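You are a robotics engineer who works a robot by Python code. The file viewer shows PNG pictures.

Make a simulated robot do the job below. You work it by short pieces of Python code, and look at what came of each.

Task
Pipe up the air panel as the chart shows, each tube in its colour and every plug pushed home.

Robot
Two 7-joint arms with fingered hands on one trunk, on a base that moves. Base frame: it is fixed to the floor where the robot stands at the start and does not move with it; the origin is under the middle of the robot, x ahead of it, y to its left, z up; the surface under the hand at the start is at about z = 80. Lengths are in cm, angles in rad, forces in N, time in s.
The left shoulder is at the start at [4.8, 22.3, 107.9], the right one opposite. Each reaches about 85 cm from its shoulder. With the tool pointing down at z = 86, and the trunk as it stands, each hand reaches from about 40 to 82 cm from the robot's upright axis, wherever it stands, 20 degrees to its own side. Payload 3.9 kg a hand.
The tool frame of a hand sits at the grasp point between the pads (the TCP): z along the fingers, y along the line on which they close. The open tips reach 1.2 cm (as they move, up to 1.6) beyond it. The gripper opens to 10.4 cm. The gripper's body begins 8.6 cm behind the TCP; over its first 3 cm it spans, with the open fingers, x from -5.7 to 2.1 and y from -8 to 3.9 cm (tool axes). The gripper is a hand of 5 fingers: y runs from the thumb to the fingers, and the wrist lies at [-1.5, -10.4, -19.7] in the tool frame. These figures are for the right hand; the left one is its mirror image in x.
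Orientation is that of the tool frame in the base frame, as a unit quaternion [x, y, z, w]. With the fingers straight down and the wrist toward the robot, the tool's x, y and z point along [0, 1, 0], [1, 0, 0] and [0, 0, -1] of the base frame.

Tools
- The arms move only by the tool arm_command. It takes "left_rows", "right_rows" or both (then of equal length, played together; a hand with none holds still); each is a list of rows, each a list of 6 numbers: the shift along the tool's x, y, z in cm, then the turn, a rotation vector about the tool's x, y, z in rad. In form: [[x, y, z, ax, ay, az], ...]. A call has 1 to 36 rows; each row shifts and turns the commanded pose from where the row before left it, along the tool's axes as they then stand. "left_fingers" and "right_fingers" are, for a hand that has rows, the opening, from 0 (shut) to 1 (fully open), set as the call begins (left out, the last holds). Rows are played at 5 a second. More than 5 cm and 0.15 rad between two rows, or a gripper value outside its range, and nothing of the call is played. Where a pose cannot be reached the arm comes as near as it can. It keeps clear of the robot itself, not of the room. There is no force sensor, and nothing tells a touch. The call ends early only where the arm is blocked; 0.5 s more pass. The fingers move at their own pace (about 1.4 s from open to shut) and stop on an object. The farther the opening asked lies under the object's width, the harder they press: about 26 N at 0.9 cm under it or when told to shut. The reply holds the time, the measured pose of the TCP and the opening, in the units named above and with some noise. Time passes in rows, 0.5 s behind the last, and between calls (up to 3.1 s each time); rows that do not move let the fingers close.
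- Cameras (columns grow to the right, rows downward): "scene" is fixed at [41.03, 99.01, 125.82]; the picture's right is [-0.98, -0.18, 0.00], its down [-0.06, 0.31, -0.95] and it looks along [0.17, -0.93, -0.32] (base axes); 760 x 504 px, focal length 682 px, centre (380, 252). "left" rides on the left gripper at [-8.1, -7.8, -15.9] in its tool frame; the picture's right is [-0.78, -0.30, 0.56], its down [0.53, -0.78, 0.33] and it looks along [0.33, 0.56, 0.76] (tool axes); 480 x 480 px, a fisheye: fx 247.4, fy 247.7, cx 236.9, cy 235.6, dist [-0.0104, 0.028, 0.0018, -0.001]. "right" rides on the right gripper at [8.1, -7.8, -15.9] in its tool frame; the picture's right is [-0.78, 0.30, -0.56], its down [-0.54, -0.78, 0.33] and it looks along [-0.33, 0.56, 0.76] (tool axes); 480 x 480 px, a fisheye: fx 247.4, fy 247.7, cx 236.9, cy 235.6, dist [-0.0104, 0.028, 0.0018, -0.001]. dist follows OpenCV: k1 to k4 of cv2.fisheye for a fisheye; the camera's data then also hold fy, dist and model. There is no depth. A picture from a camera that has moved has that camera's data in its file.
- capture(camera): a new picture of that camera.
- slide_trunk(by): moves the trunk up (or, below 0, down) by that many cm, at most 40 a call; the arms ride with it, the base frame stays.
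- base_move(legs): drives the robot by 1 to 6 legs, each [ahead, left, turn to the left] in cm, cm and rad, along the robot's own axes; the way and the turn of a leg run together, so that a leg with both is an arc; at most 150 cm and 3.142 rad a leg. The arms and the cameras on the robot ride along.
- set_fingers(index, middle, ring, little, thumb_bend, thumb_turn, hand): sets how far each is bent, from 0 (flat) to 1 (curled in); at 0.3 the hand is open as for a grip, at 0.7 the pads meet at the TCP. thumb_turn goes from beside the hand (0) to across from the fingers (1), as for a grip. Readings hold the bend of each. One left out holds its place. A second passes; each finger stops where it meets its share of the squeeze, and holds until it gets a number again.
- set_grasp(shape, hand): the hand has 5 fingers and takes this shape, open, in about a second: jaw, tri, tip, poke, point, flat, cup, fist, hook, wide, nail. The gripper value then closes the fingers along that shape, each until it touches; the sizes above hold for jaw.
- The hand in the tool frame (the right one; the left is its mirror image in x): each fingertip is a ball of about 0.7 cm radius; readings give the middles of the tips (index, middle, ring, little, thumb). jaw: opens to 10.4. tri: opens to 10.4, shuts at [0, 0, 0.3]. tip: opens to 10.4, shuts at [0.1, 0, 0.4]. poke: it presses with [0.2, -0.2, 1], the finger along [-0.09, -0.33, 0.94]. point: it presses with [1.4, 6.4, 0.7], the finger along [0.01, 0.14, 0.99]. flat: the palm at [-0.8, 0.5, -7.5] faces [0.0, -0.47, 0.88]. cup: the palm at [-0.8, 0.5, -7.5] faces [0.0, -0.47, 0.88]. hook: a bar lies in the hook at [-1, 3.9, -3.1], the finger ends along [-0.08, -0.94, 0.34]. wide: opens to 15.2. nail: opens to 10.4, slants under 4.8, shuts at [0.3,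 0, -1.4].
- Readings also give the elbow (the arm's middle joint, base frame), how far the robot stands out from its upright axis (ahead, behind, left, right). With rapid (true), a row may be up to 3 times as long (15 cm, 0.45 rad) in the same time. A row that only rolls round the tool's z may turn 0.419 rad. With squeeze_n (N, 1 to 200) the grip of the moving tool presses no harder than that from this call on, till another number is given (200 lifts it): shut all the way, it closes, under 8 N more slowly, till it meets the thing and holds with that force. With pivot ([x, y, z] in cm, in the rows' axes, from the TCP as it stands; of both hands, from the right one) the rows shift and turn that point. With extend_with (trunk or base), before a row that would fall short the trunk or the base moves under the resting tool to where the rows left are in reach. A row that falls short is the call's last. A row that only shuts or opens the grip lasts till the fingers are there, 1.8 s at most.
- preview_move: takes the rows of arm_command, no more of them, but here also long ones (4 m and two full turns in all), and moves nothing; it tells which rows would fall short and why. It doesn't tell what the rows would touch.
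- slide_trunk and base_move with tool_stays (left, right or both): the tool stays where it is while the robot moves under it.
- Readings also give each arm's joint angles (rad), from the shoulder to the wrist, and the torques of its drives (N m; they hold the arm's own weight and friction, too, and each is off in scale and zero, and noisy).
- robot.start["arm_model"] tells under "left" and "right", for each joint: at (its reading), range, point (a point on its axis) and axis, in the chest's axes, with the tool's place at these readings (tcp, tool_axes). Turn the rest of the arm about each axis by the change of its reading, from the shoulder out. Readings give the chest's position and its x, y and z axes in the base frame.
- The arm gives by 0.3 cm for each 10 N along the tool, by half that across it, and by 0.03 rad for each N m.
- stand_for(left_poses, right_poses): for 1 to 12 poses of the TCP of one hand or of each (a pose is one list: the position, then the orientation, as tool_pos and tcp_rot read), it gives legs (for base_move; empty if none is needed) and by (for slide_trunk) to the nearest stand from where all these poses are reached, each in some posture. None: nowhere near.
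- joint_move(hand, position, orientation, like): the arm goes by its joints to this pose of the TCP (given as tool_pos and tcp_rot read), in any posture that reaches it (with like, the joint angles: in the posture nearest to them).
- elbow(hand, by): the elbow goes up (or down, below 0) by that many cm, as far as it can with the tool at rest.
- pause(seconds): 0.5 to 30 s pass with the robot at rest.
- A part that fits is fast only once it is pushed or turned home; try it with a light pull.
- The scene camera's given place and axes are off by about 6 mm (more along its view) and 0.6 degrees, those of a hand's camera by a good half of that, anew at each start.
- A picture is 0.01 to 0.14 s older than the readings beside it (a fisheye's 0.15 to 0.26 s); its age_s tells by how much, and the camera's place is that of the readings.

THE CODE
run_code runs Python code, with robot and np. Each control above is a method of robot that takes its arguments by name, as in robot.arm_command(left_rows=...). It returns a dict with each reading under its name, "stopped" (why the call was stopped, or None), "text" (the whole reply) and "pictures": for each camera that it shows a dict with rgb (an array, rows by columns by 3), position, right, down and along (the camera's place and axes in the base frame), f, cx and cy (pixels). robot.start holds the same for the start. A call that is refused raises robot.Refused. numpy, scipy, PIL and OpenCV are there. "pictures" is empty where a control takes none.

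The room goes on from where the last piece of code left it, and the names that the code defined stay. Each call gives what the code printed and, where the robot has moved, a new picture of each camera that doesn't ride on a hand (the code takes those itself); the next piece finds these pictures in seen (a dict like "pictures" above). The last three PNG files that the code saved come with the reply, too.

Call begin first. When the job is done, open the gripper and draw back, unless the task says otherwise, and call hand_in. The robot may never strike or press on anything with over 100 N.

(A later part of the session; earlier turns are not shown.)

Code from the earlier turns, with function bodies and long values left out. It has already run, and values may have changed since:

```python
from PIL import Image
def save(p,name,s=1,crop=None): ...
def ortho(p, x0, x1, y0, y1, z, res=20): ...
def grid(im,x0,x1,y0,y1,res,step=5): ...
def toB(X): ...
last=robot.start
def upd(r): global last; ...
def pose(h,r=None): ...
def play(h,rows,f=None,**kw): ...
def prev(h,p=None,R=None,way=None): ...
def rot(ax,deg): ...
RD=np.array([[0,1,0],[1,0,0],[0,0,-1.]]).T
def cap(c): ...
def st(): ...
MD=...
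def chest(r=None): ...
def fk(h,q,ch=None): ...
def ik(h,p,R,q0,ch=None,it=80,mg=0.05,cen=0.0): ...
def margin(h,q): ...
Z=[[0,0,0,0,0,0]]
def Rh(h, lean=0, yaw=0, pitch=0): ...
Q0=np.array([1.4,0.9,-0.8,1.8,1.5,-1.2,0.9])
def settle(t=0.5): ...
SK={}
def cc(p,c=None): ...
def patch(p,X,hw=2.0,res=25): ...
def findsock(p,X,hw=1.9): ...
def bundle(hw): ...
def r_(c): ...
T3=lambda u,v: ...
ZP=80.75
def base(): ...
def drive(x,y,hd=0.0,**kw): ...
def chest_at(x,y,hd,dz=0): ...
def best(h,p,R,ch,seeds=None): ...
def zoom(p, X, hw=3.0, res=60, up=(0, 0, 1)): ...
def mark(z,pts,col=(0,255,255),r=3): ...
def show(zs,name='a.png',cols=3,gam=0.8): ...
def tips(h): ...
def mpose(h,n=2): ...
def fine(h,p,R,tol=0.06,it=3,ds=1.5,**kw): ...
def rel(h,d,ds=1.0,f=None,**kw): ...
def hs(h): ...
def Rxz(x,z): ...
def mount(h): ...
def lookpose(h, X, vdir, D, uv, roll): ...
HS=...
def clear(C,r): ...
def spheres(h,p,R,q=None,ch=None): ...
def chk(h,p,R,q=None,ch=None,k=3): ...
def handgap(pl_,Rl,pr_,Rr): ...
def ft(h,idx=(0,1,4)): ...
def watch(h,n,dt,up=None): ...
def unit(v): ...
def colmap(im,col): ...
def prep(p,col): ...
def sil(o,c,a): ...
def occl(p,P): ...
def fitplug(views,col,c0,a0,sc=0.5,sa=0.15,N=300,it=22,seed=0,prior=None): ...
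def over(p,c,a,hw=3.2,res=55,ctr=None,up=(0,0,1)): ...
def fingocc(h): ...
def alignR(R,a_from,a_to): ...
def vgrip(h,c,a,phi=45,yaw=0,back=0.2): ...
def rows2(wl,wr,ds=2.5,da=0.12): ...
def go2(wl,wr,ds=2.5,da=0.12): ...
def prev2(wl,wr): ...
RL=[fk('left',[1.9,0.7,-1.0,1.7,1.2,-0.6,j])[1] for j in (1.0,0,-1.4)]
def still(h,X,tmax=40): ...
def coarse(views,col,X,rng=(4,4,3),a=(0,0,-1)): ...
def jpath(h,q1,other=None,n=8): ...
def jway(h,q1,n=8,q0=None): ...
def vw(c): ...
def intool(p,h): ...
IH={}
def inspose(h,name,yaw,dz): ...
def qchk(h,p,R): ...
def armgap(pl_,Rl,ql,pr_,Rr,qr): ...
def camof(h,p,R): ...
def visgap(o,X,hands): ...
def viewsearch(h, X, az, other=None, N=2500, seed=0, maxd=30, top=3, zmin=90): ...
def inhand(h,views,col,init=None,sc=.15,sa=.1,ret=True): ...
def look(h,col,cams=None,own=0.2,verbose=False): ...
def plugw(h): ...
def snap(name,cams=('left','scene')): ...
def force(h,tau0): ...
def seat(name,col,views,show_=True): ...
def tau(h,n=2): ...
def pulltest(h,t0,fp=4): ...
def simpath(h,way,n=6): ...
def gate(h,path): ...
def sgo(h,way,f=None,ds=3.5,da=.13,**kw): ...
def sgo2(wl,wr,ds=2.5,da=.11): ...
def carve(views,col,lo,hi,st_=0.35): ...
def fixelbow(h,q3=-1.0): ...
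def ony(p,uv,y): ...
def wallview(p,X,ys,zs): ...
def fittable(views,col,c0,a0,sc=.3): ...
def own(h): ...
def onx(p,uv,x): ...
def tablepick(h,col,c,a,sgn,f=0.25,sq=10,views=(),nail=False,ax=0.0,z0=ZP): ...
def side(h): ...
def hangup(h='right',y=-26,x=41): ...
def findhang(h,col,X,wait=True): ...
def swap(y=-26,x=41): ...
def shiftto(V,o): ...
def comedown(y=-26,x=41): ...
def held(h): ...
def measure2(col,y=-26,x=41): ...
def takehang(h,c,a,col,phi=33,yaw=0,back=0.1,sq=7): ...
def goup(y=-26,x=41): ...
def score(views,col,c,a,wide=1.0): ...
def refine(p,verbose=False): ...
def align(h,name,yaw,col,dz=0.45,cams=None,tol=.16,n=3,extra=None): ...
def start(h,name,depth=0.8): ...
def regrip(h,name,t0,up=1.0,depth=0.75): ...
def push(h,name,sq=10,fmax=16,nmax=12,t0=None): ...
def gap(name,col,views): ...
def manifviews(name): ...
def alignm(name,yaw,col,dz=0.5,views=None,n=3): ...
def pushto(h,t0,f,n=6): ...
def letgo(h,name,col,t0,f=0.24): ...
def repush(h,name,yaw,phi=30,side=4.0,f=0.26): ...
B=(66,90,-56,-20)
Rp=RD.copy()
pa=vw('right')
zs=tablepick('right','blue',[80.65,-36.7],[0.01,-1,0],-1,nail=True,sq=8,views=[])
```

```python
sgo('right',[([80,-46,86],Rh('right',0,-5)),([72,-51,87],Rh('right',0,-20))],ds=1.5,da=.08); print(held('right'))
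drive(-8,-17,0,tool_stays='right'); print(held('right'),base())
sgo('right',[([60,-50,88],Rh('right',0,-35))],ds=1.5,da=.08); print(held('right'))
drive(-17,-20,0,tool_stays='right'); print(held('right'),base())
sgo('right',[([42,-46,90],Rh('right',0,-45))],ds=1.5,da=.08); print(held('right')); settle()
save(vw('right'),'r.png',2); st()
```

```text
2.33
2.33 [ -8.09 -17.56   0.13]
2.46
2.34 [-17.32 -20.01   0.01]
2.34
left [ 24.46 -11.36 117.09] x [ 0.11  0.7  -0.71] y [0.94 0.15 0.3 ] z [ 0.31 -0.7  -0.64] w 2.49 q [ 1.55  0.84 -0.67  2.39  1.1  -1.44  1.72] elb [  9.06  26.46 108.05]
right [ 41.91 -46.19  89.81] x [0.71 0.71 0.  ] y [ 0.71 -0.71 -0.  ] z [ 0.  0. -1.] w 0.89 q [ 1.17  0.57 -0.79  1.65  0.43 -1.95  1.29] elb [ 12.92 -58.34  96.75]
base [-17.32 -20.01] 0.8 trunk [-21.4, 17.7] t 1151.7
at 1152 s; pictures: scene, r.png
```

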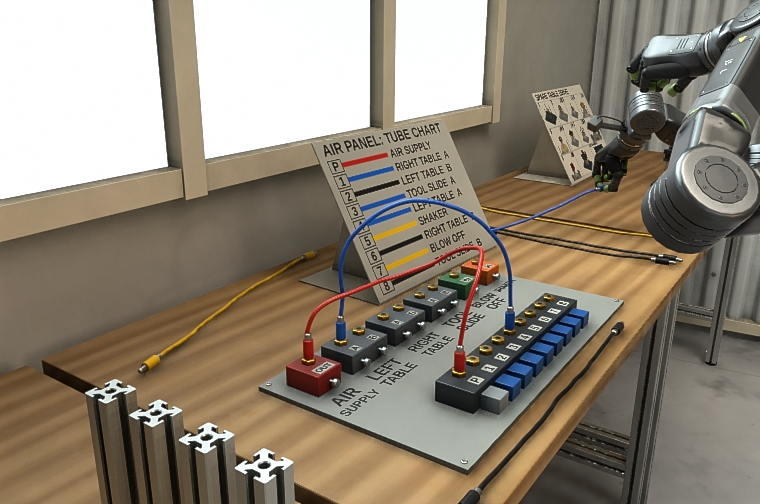

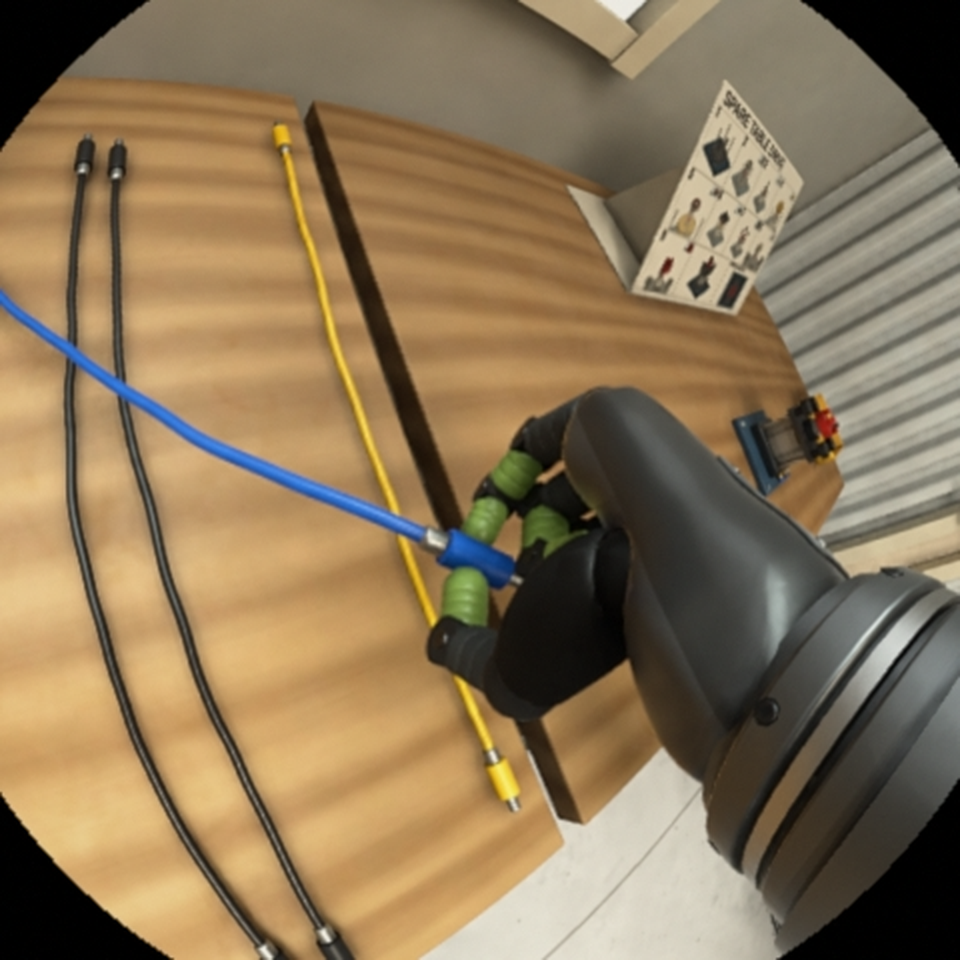

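```python
st()
import inspect
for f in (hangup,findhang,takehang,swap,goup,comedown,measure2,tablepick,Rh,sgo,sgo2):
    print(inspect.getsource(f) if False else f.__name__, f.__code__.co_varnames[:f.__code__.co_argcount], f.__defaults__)
p=cap('scene'); save(p,'a.png',2)
p=cap('right'); save(p,'b.png',2)
p=cap('left'); save(p,'c.png',2)
```

```text
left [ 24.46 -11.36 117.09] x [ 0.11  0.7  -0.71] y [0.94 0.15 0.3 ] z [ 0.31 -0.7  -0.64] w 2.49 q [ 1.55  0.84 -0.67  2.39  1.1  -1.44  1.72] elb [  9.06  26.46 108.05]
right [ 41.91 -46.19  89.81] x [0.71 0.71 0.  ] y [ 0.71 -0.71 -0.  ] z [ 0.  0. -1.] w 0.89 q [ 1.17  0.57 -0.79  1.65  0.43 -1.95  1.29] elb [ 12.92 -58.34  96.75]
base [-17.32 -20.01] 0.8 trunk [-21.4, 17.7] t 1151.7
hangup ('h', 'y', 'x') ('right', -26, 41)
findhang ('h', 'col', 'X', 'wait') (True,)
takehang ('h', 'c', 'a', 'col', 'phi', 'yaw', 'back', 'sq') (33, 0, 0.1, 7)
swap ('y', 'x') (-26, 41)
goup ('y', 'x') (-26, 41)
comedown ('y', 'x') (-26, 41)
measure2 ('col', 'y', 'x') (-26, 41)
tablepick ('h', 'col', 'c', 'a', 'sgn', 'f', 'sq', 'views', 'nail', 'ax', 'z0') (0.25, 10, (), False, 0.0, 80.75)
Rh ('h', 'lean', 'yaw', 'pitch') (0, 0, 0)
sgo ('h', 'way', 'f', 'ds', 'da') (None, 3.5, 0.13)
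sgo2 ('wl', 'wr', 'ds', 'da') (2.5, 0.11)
at 1152 s; pictures: a.png, b.png, c.png
```

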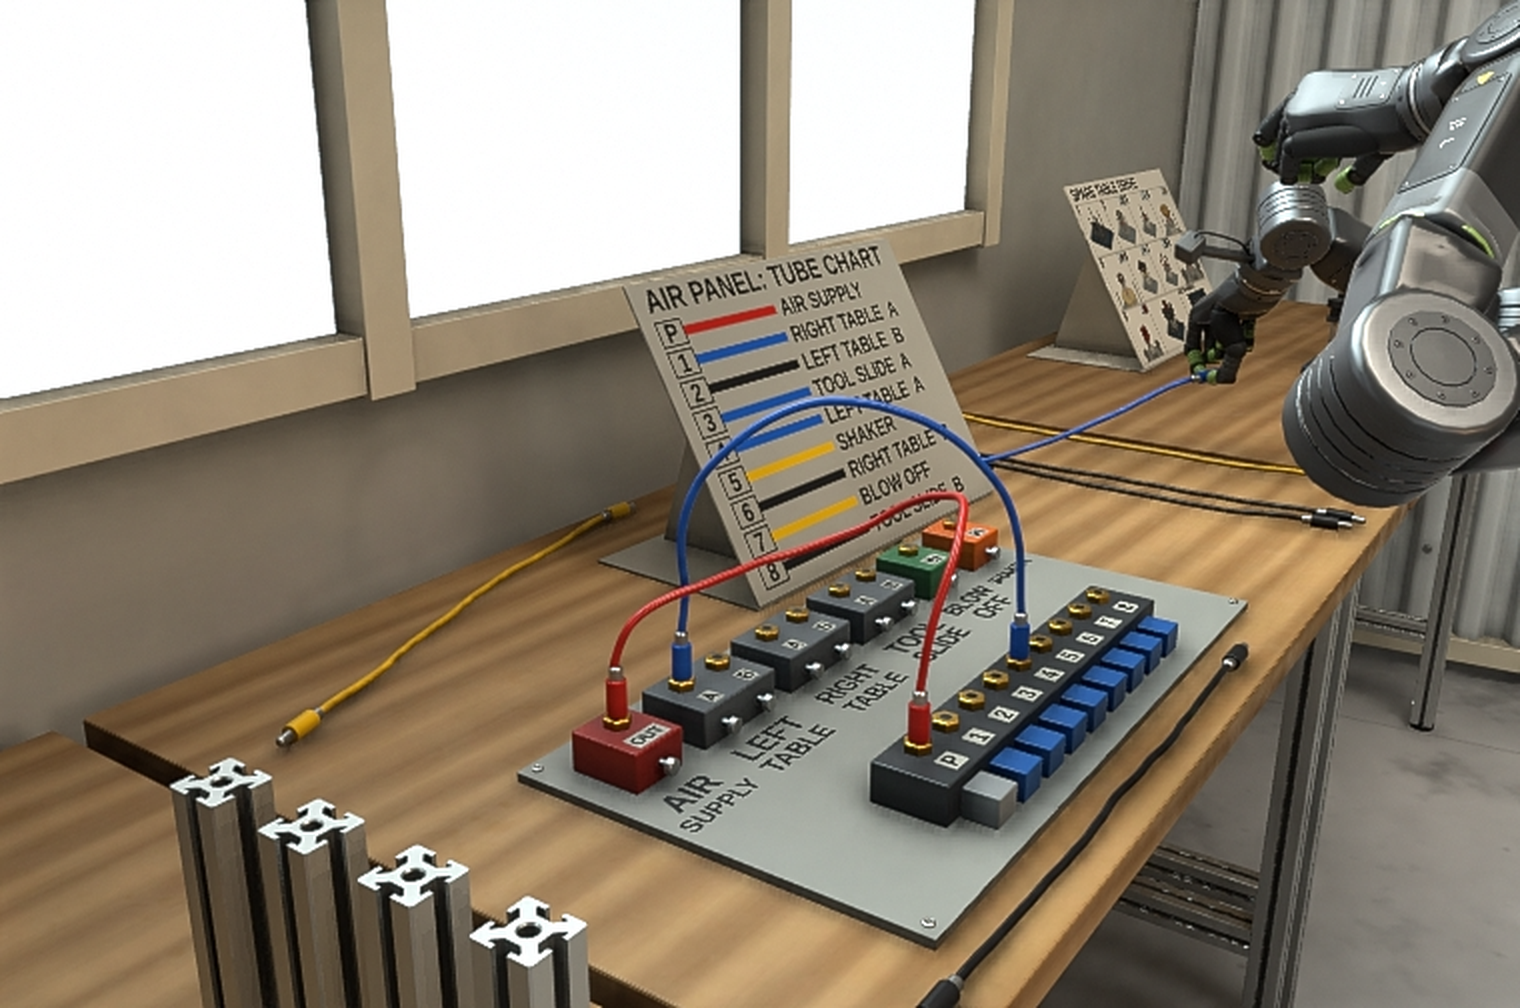

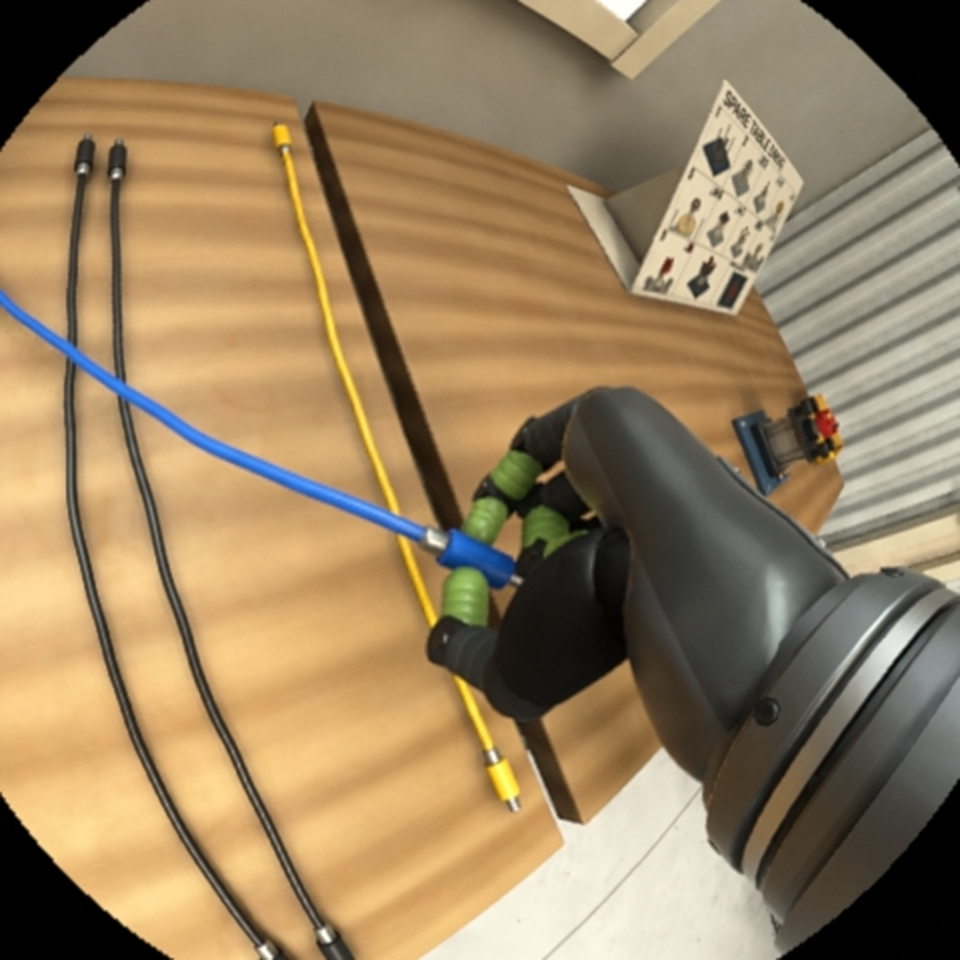

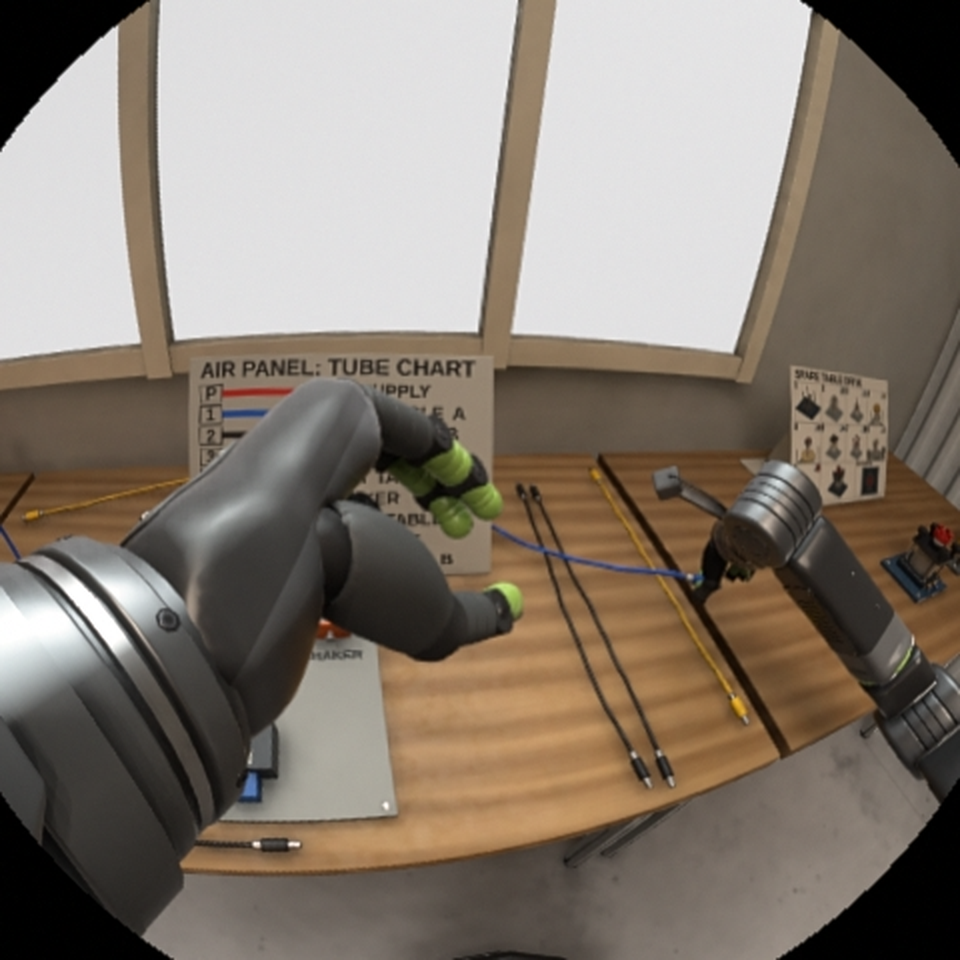

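```python
import inspect
np.set_printoptions(precision=2,suppress=True,linewidth=160)
print(MD['right']['rg'].T, chest()[0])
def tryway(h,way):
    path=simpath(h,way)
    for (p,R,q) in path[5::6]: print(p,q,'x',R[:,0],'err %.2f'%np.linalg.norm(fk(h,q)[0]-p),'margin %.2f'%margin(h,q))
    print(gate(h,path),prev(h,way=way)[:200])
A=np.array
way=[(A([40,-46,100.]),Rh('right',-12,-30,22)),(A([40,-45,112.]),Rh('right',-30,-12,42)),(A([40,-38,127.]),Rh('right',-55,8,55)),(A([41,-28,145.]),Rh('right',-78,20,60))]
tryway('right',way)
```

```text
[[-1.15 -0.4  -2.57  0.03 -2.86 -2.01 -3.  ]
 [ 2.97  2.57  2.57  2.51  2.86  2.01  3.  ]] [-16.56 -19.86 109.75]
[ 40. -46. 100.] [ 1.45  0.72 -1.11  1.94  0.39 -1.96  1.14] x [ 0.49  0.85 -0.21] err 0.00 margin 0.05
[ 40. -45. 112.] [ 1.65  0.86 -1.17  2.13  0.33 -1.66  0.72] x [ 0.18  0.85 -0.5 ] err 0.00 margin 0.34
[ 40. -38. 127.] [ 1.91  0.86 -1.12  2.04  0.62 -1.2   0.12] x [-0.08  0.57 -0.82] err 0.00 margin 0.48
[ 41. -28. 145.] [ 2.26  0.51 -1.12  1.46  1.08 -1.01 -0.65] x [-0.07  0.2  -0.98] err 0.00 margin 0.71
(8.2, 'table', 'elbow', [41.6, -46.2, 91.5]) every row is in reach
right fingertips at the last pose, as now bent (base frame): [[24.6, -41.0, 144.9], [20.2, -39.9, 146.4], [19.5, -39.9, 148.0], [18.9, -40.0, 149.2], [23.1, -42.8, 144.6]]
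at 1152 s; pictures: scene
```

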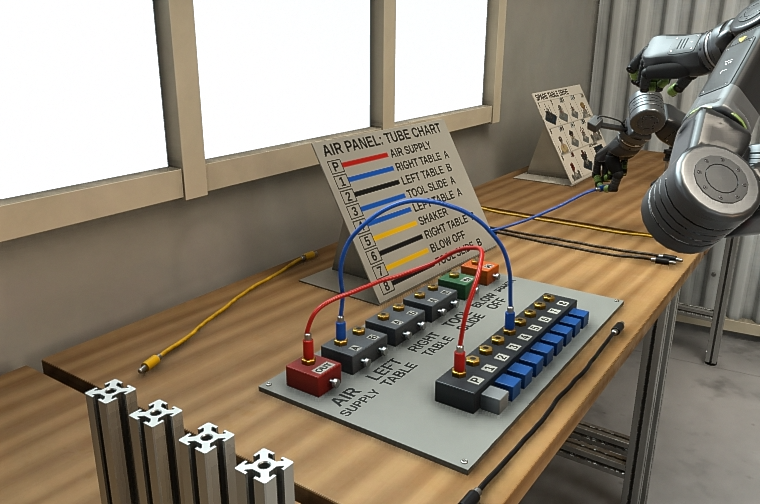

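```python
sgo('right',way[0],ds=1.2,da=.06); print(held('right'),ft('right'))
settle(); pl=vw('left'); pr=vw('right')
show([zoom(pl,[65,-30,82],22,9),zoom(pr,[62,-30,82],22,9),zoom(pr,tips('right')[0],4,49.5)])
```

```text
2.33 [ 0.43  1.07 -1.4  -0.86 -0.28 -5.75  0.38 -1.26 -1.51]
at 1154 s; pictures: scene, a.png
```

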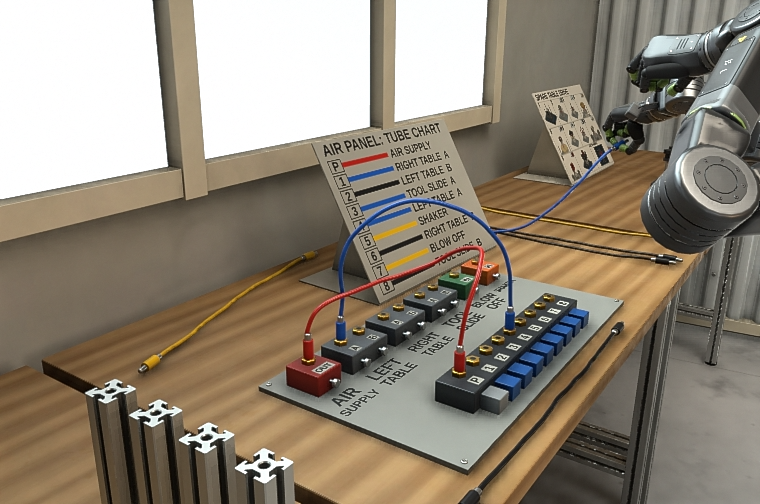

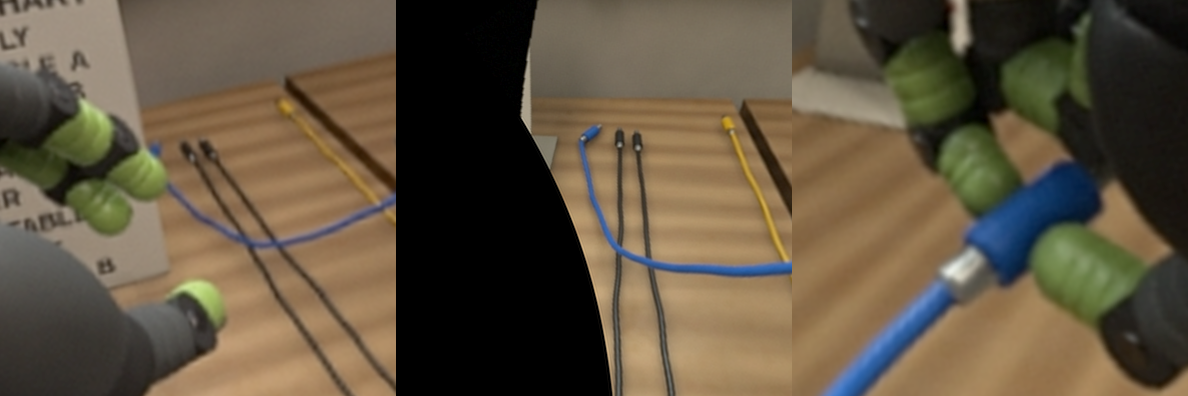

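```python
for w in [(A([40,-38,112.]),Rh('right',-30,-12,42)),(A([40,-32,127.]),Rh('right',-55,8,55)),(A([41,-28,145.]),Rh('right',-78,20,60))]:
    sgo('right',w,ds=1.6,da=.06); print(held('right'),ft('right'))
settle(1); pl=vw('left'); ps=vw('scene')
show([zoom(pl,[42,-26,105],28,7.5),zoom(ps,[42,-26,105],28,7.5),zoom(vw('right'),tips('right')[0],4,52.5)])
```

```text
2.24 [ 0.34  0.98 -1.49 -0.86 -0.28 -5.75  0.38 -1.26 -1.51]
2.24 [ 0.34  0.98 -1.49 -0.86 -0.28 -5.75  0.38 -1.26 -1.51]
2.37 [ 0.32  1.11 -1.43 -0.86 -0.28 -5.75  0.38 -1.26 -1.51]
at 1165 s; pictures: scene, a.png
```

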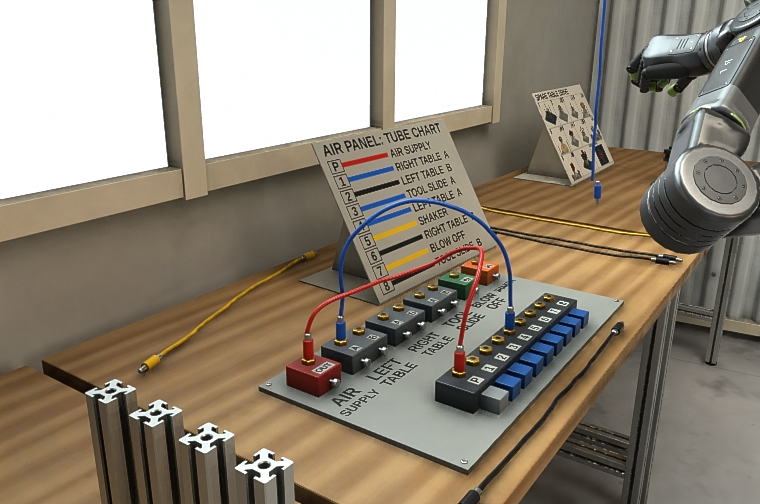

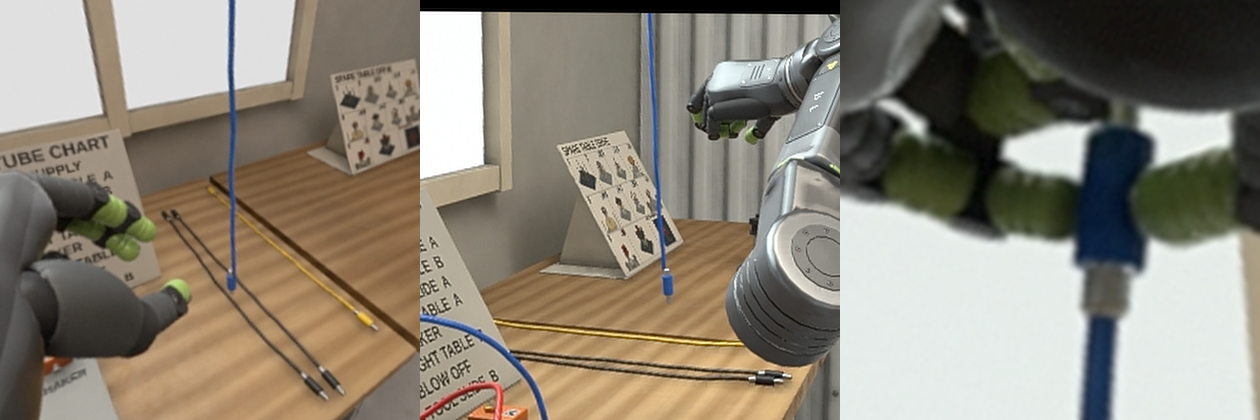

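```python
c0,q=coarse([pl,ps],'blue',A([41,-27,94.5]),rng=(6,6,3)); print(c0,q,last['left_shape'])
c,a,V=findhang('left','blue',c0)
show([over(p,c,a) for p in V])
```

```text
[ 37.  -26.5  95.5] 0.8535153865814209 tri
still (5, 0.054)
coarse [ 40.  -26.5  95. ] 0.99
fit [ 40.26 -26.92  94.58] [ 0.11 -0.12 -0.99] [0.59 0.59 0.55] 2.37
at 1180 s; pictures: scene, a.png
```

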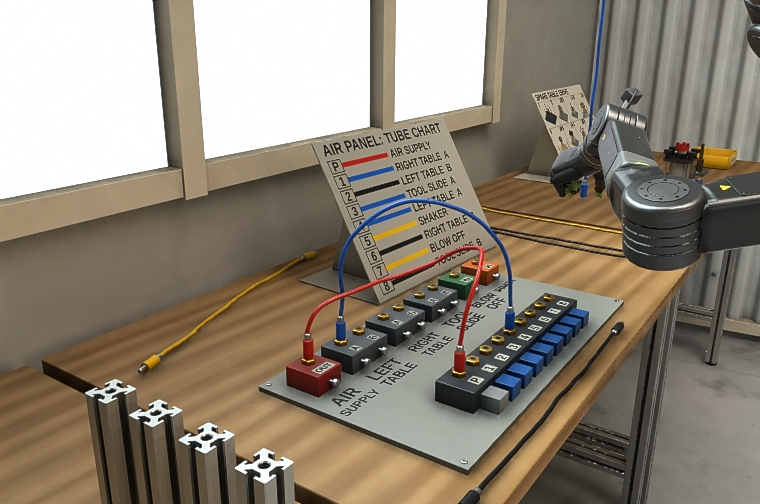

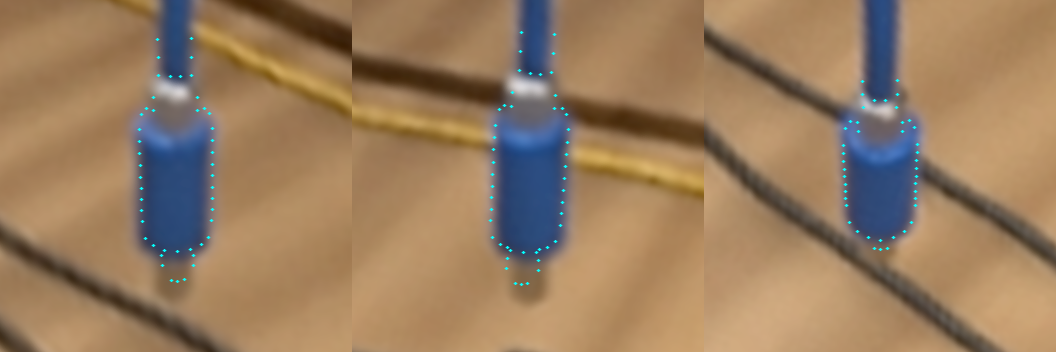

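```python
a=unit(a+A([0,0,-1.]))
zs=takehang('left',c,a,'blue',back=0.35); print(held('left'),held('right'))
settle(); zs.append(zoom(vw('scene'),pose('left')[0],5,35.2)); show(zs)
```

```text
servo [-0.44  0.03  0.16] [0.55]
 servo [ 0.18  0.08 -0.11] [0.5]
 servo [-0.17 -0.14 -0.09] [0.52]
 servo [0.12 0.45 0.21] [0.52]
held left 0.41 [-0.89  0.76  0.39  0.99  1.1   0.32  0.   -1.12  0.34]
2.22 2.37
at 1193 s; pictures: scene, a.png
```

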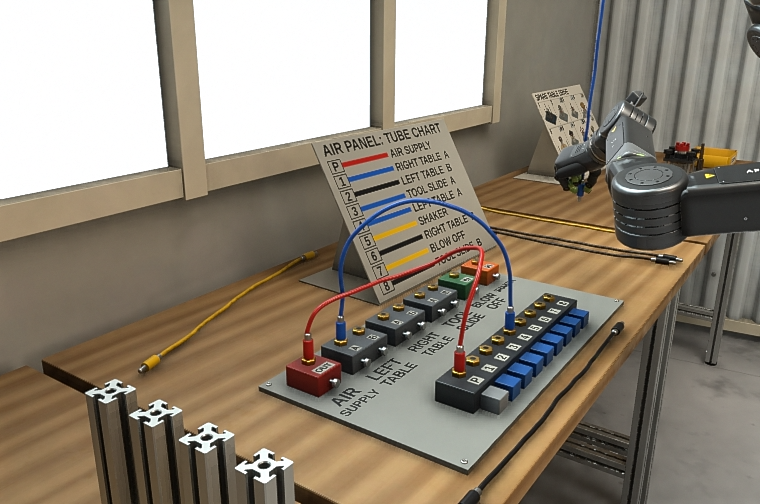

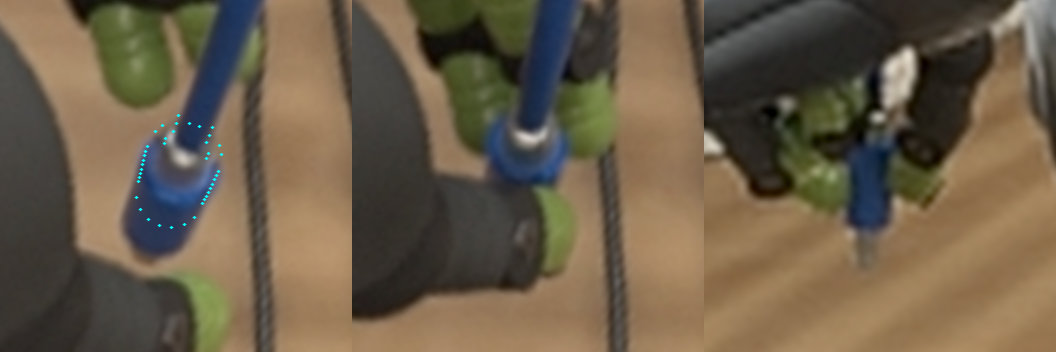

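```python
def swapr(y=-26,x=41):
    D=np.array([x-41,y+26,0])
    wl=[([42,-17,109],RL[0]),([44,-13,125],RL[1]),([46,-17,145],RL[2])]
    wr=[([40,-34,139],Rh('right',-55,15,60)),([38,-39,126],Rh('right',-20,10,55)),([38,-35,114],Rh('right',25,10,45))]
    for a_,b_ in zip(wl,wr):
        sgo2((a_[0]+D,a_[1]),(b_[0]+D,b_[1]),2,0.1); print(held('left'),held('right'),np.array(last['left_joint angles']),np.array(last['right_joint angles']))
swapr()
settle(); pr=vw('right'); pl=vw('left'); save(pr,'a.png',1.5); save(pl,'b.png',1.5)
```

```text
2.22 2.37 [ 1.25  0.74 -1.04  1.83  0.43 -0.21  1.33] [ 2.02  0.65 -0.92  1.72  0.87 -1.13 -0.2 ]
2.33 2.3 [ 2.11  0.81 -1.65  1.74  0.51 -0.14  0.85] [ 1.65  0.87 -0.79  2.1   0.63 -1.26  0.54]
2.21 2.41 [ 2.64  0.41 -2.08  1.3   0.16  0.08  0.34] [ 1.24  0.85 -0.65  2.22  0.55 -1.24  1.28]
at 1203 s; pictures: scene, a.png, b.png
```

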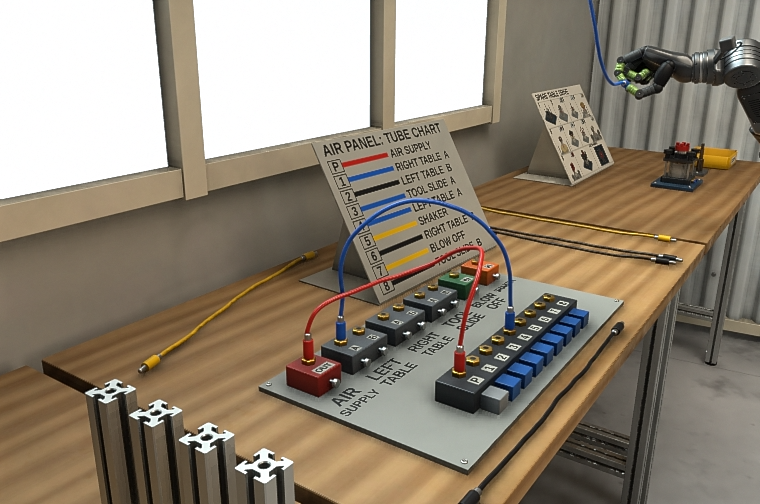

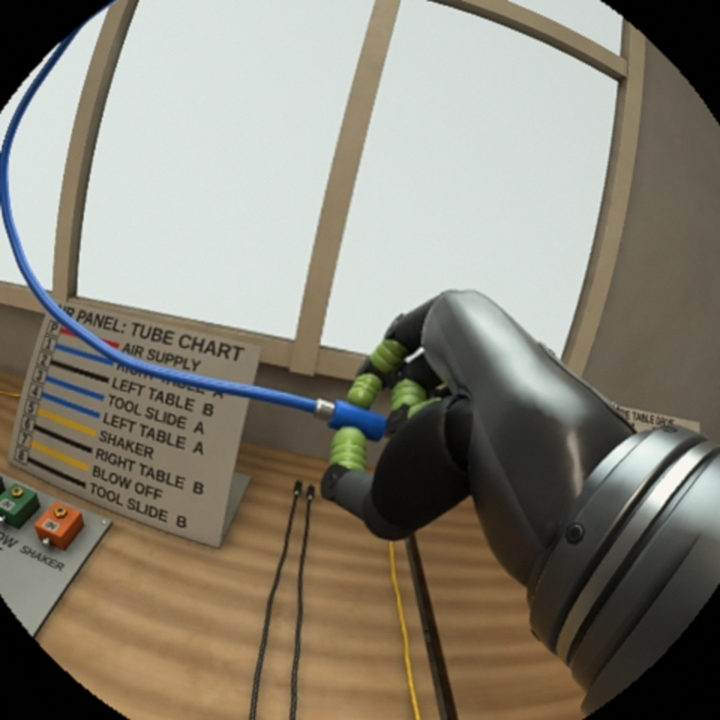

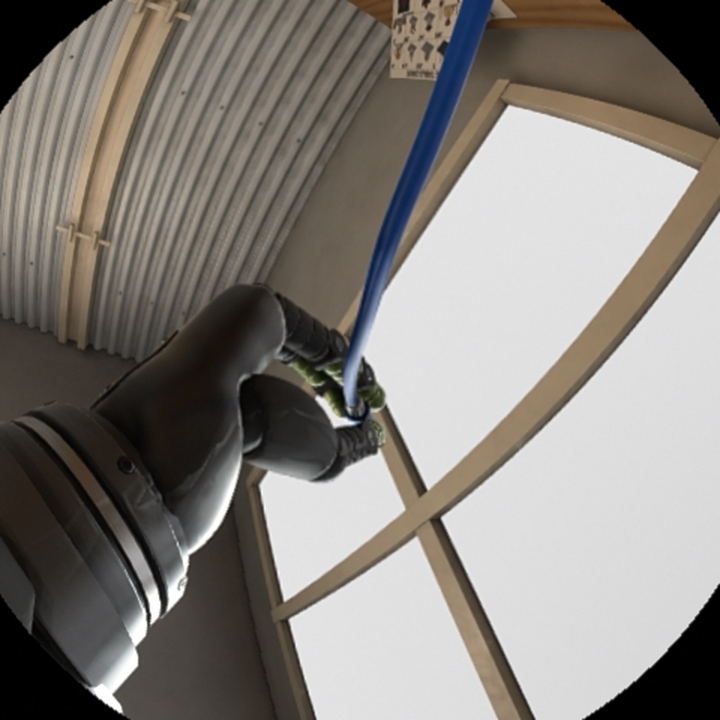

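```python
def droprev(y=-26,x=41):
    D=np.array([x-41,y+26,0])
    sgo('right',[(A([40,-26,105])+D,Rh('right',55,5,25)),(A([41,-18.5,99.5])+D,Rh('right',68,0,10))],ds=1.8,da=.09); held('right'); held('left')
    play('right',Z,0.4); sgo('right',(A([36,-29,100])+D,Rh('right',60,0,5)),ds=2)
    upd(robot.set_grasp(shape='tri',hand='right')); play('right',Z,0.36); held('left')
droprev()
c,a,V=findhang('right','blue',[41,-16,95.5])
show([over(p,c,a) for p in V])
```

```text
still (3, 0.066)
coarse [ 40.25 -15.25  96.25] 1.0
fit [ 40.3  -15.32  96.49] [ 0.04  0.07 -1.  ] [0.44 0.61 0.55] 2.22
at 1222 s; pictures: scene, a.png
```

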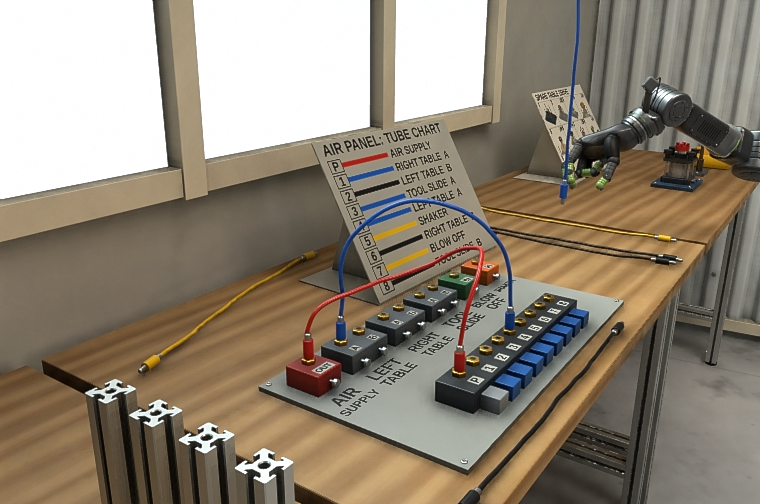

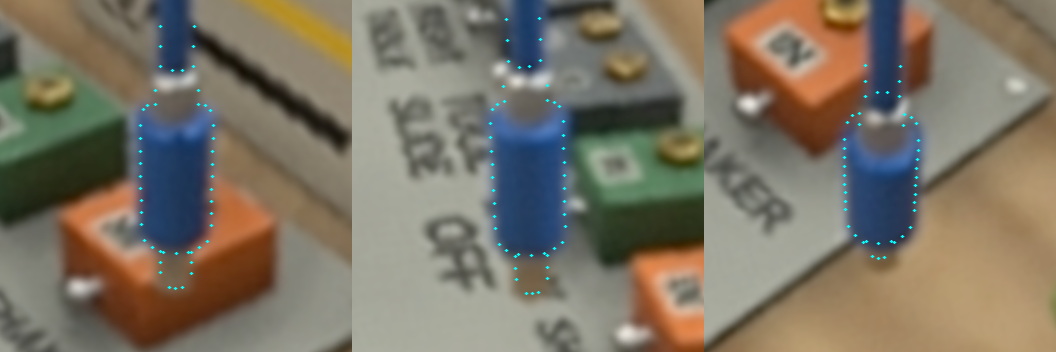

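```python
zs=takehang('right',c,unit(a+A([0,0,-1.])),'blue',back=0.3); print(held('left'),held('right'))
zs.append(zoom(vw('scene'),pose('right')[0],5,35.2)); show(zs,'b.png')
comedown()
zs=measure2('blue'); show(zs)
```

```text
off by 0.40 cm 0.005 rad
 servo [-0.2   0.12  0.08] [0.53]
 servo [-0.29 -0.1  -0.25] [0.5]
 servo [-0.05 -0.4   0.08] [0.5]
held right 0.66 [ 0.86  0.85  0.38 -0.86  0.81  0.43 -0.02 -1.4   0.31]
2.26 2.25
max span 35.2
off by 0.41 cm 0.006 rad
2.31 2.32 [ 2.24  1.12 -1.94  1.74  1.98 -0.76  0.74]
[ 1.37  1.03 -0.77  1.75  1.57 -1.2   0.86] [ 1.46  0.44 -1.02  1.65  1.01 -1.25  1.29]
right c [ 0.24 -0.2   0.37] a [-0.3  -0.16  0.94] tip [-0.55 -0.63  2.86] phi 18 tilt -9 [0.19 0.54 0.51] rep 0.0
left c [0.03 0.02 0.51] a [0.54 0.09 0.83] tip [1.47 0.27 2.73] phi 33 tilt 5 [-0.03  0.28  0.53] rep 0.0
at 1250 s; pictures: scene, b.png, a.png
```

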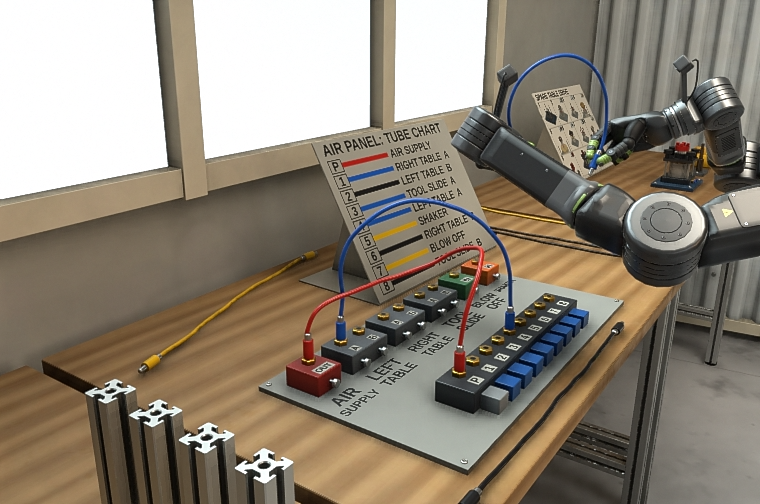

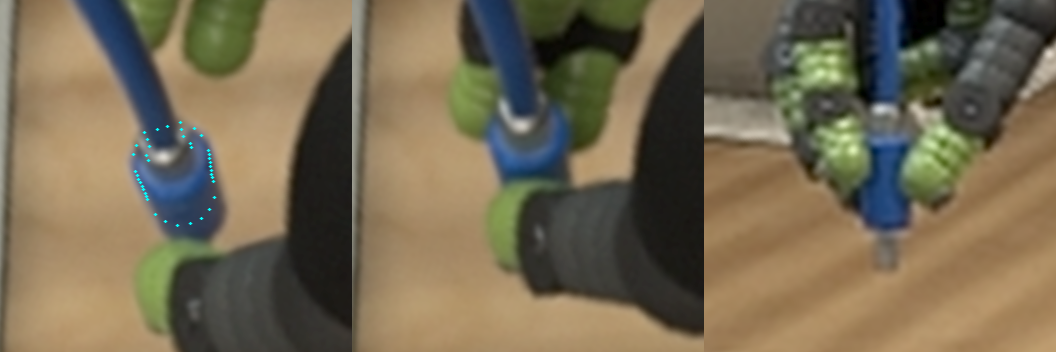

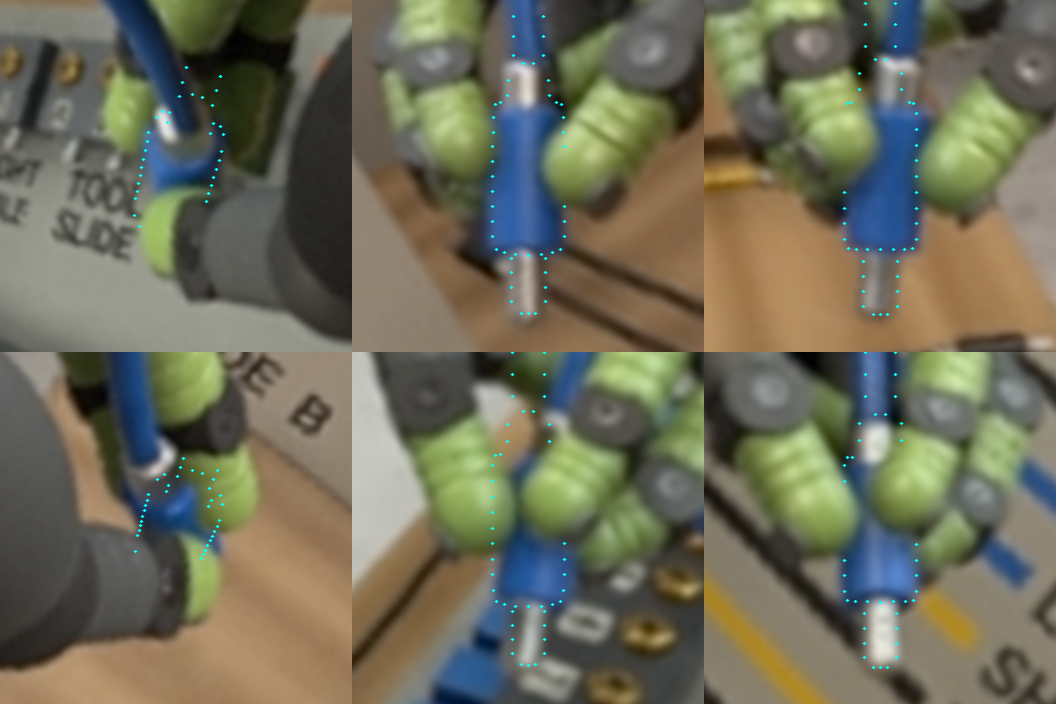

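```python
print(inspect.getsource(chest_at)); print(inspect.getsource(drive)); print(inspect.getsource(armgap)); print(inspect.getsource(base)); print(Q0)
IH['right']=(A([0.15,-.2,.42]),unit([-.42,-.1,.9]))
st()
```

```text
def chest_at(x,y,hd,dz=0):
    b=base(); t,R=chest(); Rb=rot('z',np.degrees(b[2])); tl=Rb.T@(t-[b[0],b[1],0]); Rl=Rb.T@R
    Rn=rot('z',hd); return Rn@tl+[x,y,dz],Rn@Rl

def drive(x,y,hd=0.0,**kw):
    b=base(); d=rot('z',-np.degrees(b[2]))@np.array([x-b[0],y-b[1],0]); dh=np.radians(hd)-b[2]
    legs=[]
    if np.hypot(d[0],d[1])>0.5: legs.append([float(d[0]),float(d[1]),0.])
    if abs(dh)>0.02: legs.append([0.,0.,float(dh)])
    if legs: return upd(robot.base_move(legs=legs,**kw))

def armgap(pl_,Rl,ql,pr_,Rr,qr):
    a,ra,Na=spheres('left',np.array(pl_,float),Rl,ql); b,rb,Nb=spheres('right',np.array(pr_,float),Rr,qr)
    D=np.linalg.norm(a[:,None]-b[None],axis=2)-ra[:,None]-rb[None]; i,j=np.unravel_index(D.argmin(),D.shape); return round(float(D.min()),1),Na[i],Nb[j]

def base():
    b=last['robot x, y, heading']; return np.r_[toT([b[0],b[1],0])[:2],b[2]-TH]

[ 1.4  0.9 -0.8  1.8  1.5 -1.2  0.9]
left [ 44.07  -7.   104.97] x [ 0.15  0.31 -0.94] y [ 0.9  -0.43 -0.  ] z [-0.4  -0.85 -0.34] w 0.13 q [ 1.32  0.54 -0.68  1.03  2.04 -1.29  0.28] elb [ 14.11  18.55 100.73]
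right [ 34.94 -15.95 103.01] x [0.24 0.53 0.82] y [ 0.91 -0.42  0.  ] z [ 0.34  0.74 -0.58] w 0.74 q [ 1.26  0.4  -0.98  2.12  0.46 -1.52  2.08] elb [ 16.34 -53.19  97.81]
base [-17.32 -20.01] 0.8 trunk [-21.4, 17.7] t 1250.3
at 1250 s; pictures: none, as the robot has not moved
```

```python
print(ft('left'),ft('right'))
def devplan(name,yaw,bx=-15,dy=-6,hd=10,dz=0,off=(-24,-16.6,8.4),RLv=None):
    ch=chest_at(bx,SK[name][1]+dy,hd,dz); pr_,Rr=inspose('right',name,yaw,0.4); qr,n=ik('right',pr_,Rr,Q0,ch=ch,cen=.5)
    pl_=SK[name]+off; Rl=Rh('left',80,5,12) if RLv is None else RLv
    best=None
    for q0 in (Q0,A([1.0,.3,-.2,1.8,1.9,-1.2,.9])):
        ql,n2=ik('left',pl_,Rl,q0,ch=ch,cen=.2)
        print('L',ql,round(n2,3),chk('left',pl_,Rl,ql,ch))
    print('R',pr_,qr,round(n,3),chk('right',pr_,Rr,qr,ch),handgap(pl_,Rl,pr_,Rr))
for yw in (25,30,35): devplan('TA',yw)
```

```text
[-0.8   0.41  0.26  0.92  1.24  0.4   0.08 -1.04  0.46] [ 0.88  0.78  0.42 -0.96  0.92  0.38  0.1  -1.44  0.27]
L [ 0.34  0.04 -0.92  2.13 -0.11 -0.81  1.73] 0.0 [(4.1, 'manif', 'lPIP'), (5.5, 'sol', 'lPIP'), (7.7, 'plate', 'lPIP')]
L [ 0.28 -0.01 -0.87  2.13 -0.07 -0.8   1.61] 0.0 [(4.1, 'manif', 'lPIP'), (5.5, 'sol', 'lPIP'), (7.7, 'plate', 'lPIP')]
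R [50.49 18.38 88.02] [ 1.23  0.47 -0.96  1.33  1.13 -0.97  0.53] 0.0 [(3.8, 'dev', 'iDIP'), (5.9, 'chart', 'lPIP'), (7.5, 'plate', 'iDIP')] (11.4, 'iPIP', 'wrist')
L [ 0.34  0.04 -0.92  2.13 -0.11 -0.81  1.73] 0.0 [(4.1, 'manif', 'lPIP'), (5.5, 'sol', 'lPIP'), (7.7, 'plate', 'lPIP')]
L [ 0.28 -0.01 -0.87  2.13 -0.07 -0.8   1.61] 0.0 [(4.1, 'manif', 'lPIP'), (5.5, 'sol', 'lPIP'), (7.7, 'plate', 'lPIP')]
R [50.51 18.4  88.02] [ 1.23  0.45 -0.93  1.27  1.22 -0.99  0.37] 0.0 [(3.8, 'dev', 'iDIP'), (5.5, 'chart', 'lPIP'), (7.5, 'plate', 'iDIP')] (12.5, 'iPIP', 'wrist')
L [ 0.34  0.04 -0.92  2.13 -0.11 -0.81  1.73] 0.0 [(4.1, 'manif', 'lPIP'), (5.5, 'sol', 'lPIP'), (7.7, 'plate', 'lPIP')]
L [ 0.28 -0.01 -0.87  2.13 -0.07 -0.8   1.61] 0.0 [(4.1, 'manif', 'lPIP'), (5.5, 'sol', 'lPIP'), (7.7, 'plate', 'lPIP')]
R [50.53 18.43 88.02] [ 1.24  0.42 -0.89  1.2   1.3  -1.03  0.21] 0.0 [(3.8, 'dev', 'iDIP'), (5.2, 'chart', 'lPIP'), (7.5, 'plate', 'iDIP')] (13.7, 'iPIP', 'wrist')
at 1250 s; pictures: none, as the robot has not moved
```

```python
def rb(p,bx,by,hd):
    # where a point must be now, to be at p after driving to (bx,by,hd)
    b=base(); l=rot('z',-hd)@(A(p,float)-[bx,by,0]); return rot('z',np.degrees(b[2]))@l+[b[0],b[1],0]
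name='TA'; bx,by,hd=-15,SK[name][1]-6,10; dh=hd-np.degrees(base()[2])
sgo2((A([34,-8,105.]),Rh('left',55,0,5)),(A([40,-24,105.]),Rh('right',40,5)))
sgo2((rb([27,9,103],bx,by,hd),Rh('left',60,5-dh,8)),(rb([45,6,106],bx,by,hd),Rh('right',30,25-dh))); print(held('left'),held('right'))
st()
```

```text
2.15 2.09
left [ 23.55 -30.21 103.  ] x [ 0.03  0.5  -0.87] y [1.   0.05 0.07] z [ 0.08 -0.86 -0.5 ] w 0.36 q [ 1.23  0.39 -1.08  2.32  0.48 -1.29  2.06] elb [14.81 13.36 96.62]
right [ 40.72 -36.25 105.85] x [-0.24  0.83  0.5 ] y [0.96 0.28 0.  ] z [-0.14  0.48 -0.87] w 0.69 q [ 1.46  0.75 -0.78  1.52  1.49 -1.39  0.58] elb [ 12.27 -63.33 105.45]
base [-17.32 -20.01] 0.8 trunk [-21.4, 17.7] t 1255.2
at 1255 s; pictures: scene
```

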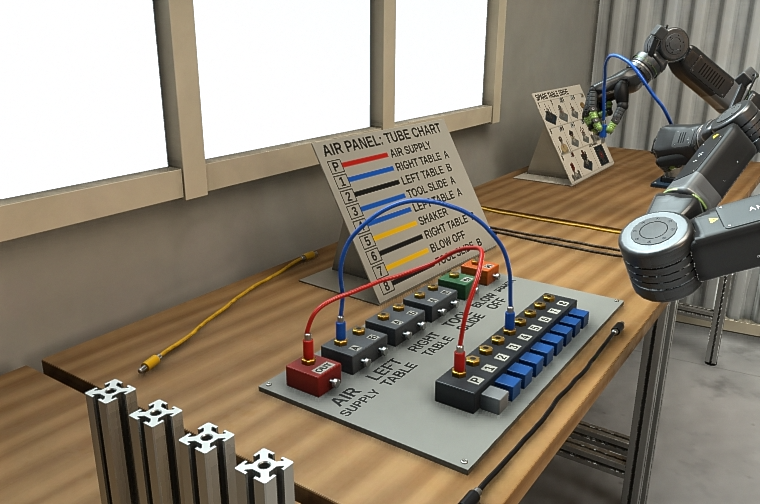

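```python
drive(bx,by,hd); st(); print(held('left'),held('right'))
pL=SK[name]+[-24,-16.6,8.4]; RLv=Rh('left',80,5,12)
sgo2((pL+[0,1,3],RLv),inspose('right',name,28,5))
print(A(last['left_joint angles']),pose('left')[0])
sgo('left',(pL,RLv)); sgo('right',inspose('right',name,28,1.3),ds=1.5); settle()
print(held('left'),held('right'))
zs,V=look('right','blue',verbose=True); print(plugw('right')[0]-SK[name],plugw('right')[1]); show(zs); save(V[1],'b.png',1.5)
```

```text
left [ 27.02   9.17 103.  ] x [-0.04  0.5  -0.87] y [0.97 0.21 0.07] z [ 0.22 -0.84 -0.49] w 0.36 q [ 1.23  0.39 -1.08  2.32  0.48 -1.29  2.06] elb [11.72 51.03 96.69]
right [ 44.9    5.82 105.93] x [-0.37  0.79  0.5 ] y [0.91 0.42 0.  ] z [-0.21  0.45 -0.87] w 0.5 q [ 1.46  0.75 -0.78  1.52  1.49 -1.39  0.58] elb [ 20.89 -25.39 105.51]
base [-14.78  12.93] 9.9 trunk [-21.4, 17.7] t 1258.4
2.15 2.33
[ 0.77  0.26 -1.21  2.21 -0.2  -0.98  2.29] [26.14  2.95 96.14]
2.09 2.1
right [('3', [0.06, -0.18]), ('5', [0.06, -0.14]), ('LB', [-0.05, -0.21]), ('RA', [-0.05, -0.18]), ('RB', [-0.05, -0.17]), ('BL', [-0.04, -0.06])]
left [('5', [-0.02, 0.0]), ('6', [-0.03, -0.0]), ('RA', [-0.02, -0.0]), ('RB', [-0.04, -0.03]), ('TA', [-0.05, 0.0]), ('TB', [-0.06, -0.04]), ('SH', [-0.01, 0.02])]
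right c [-0.06 -0.08  0.17] a [-0.49 -0.06  0.87] tip [-1.36 -0.23  2.48] phi 29 tilt -3 [0.25 0.22 0.36] rep 0.0
[ 0.26 -0.3   1.37] [ 0.07 -0.05 -1.  ]
at 1263 s; pictures: scene, a.png, b.png
```

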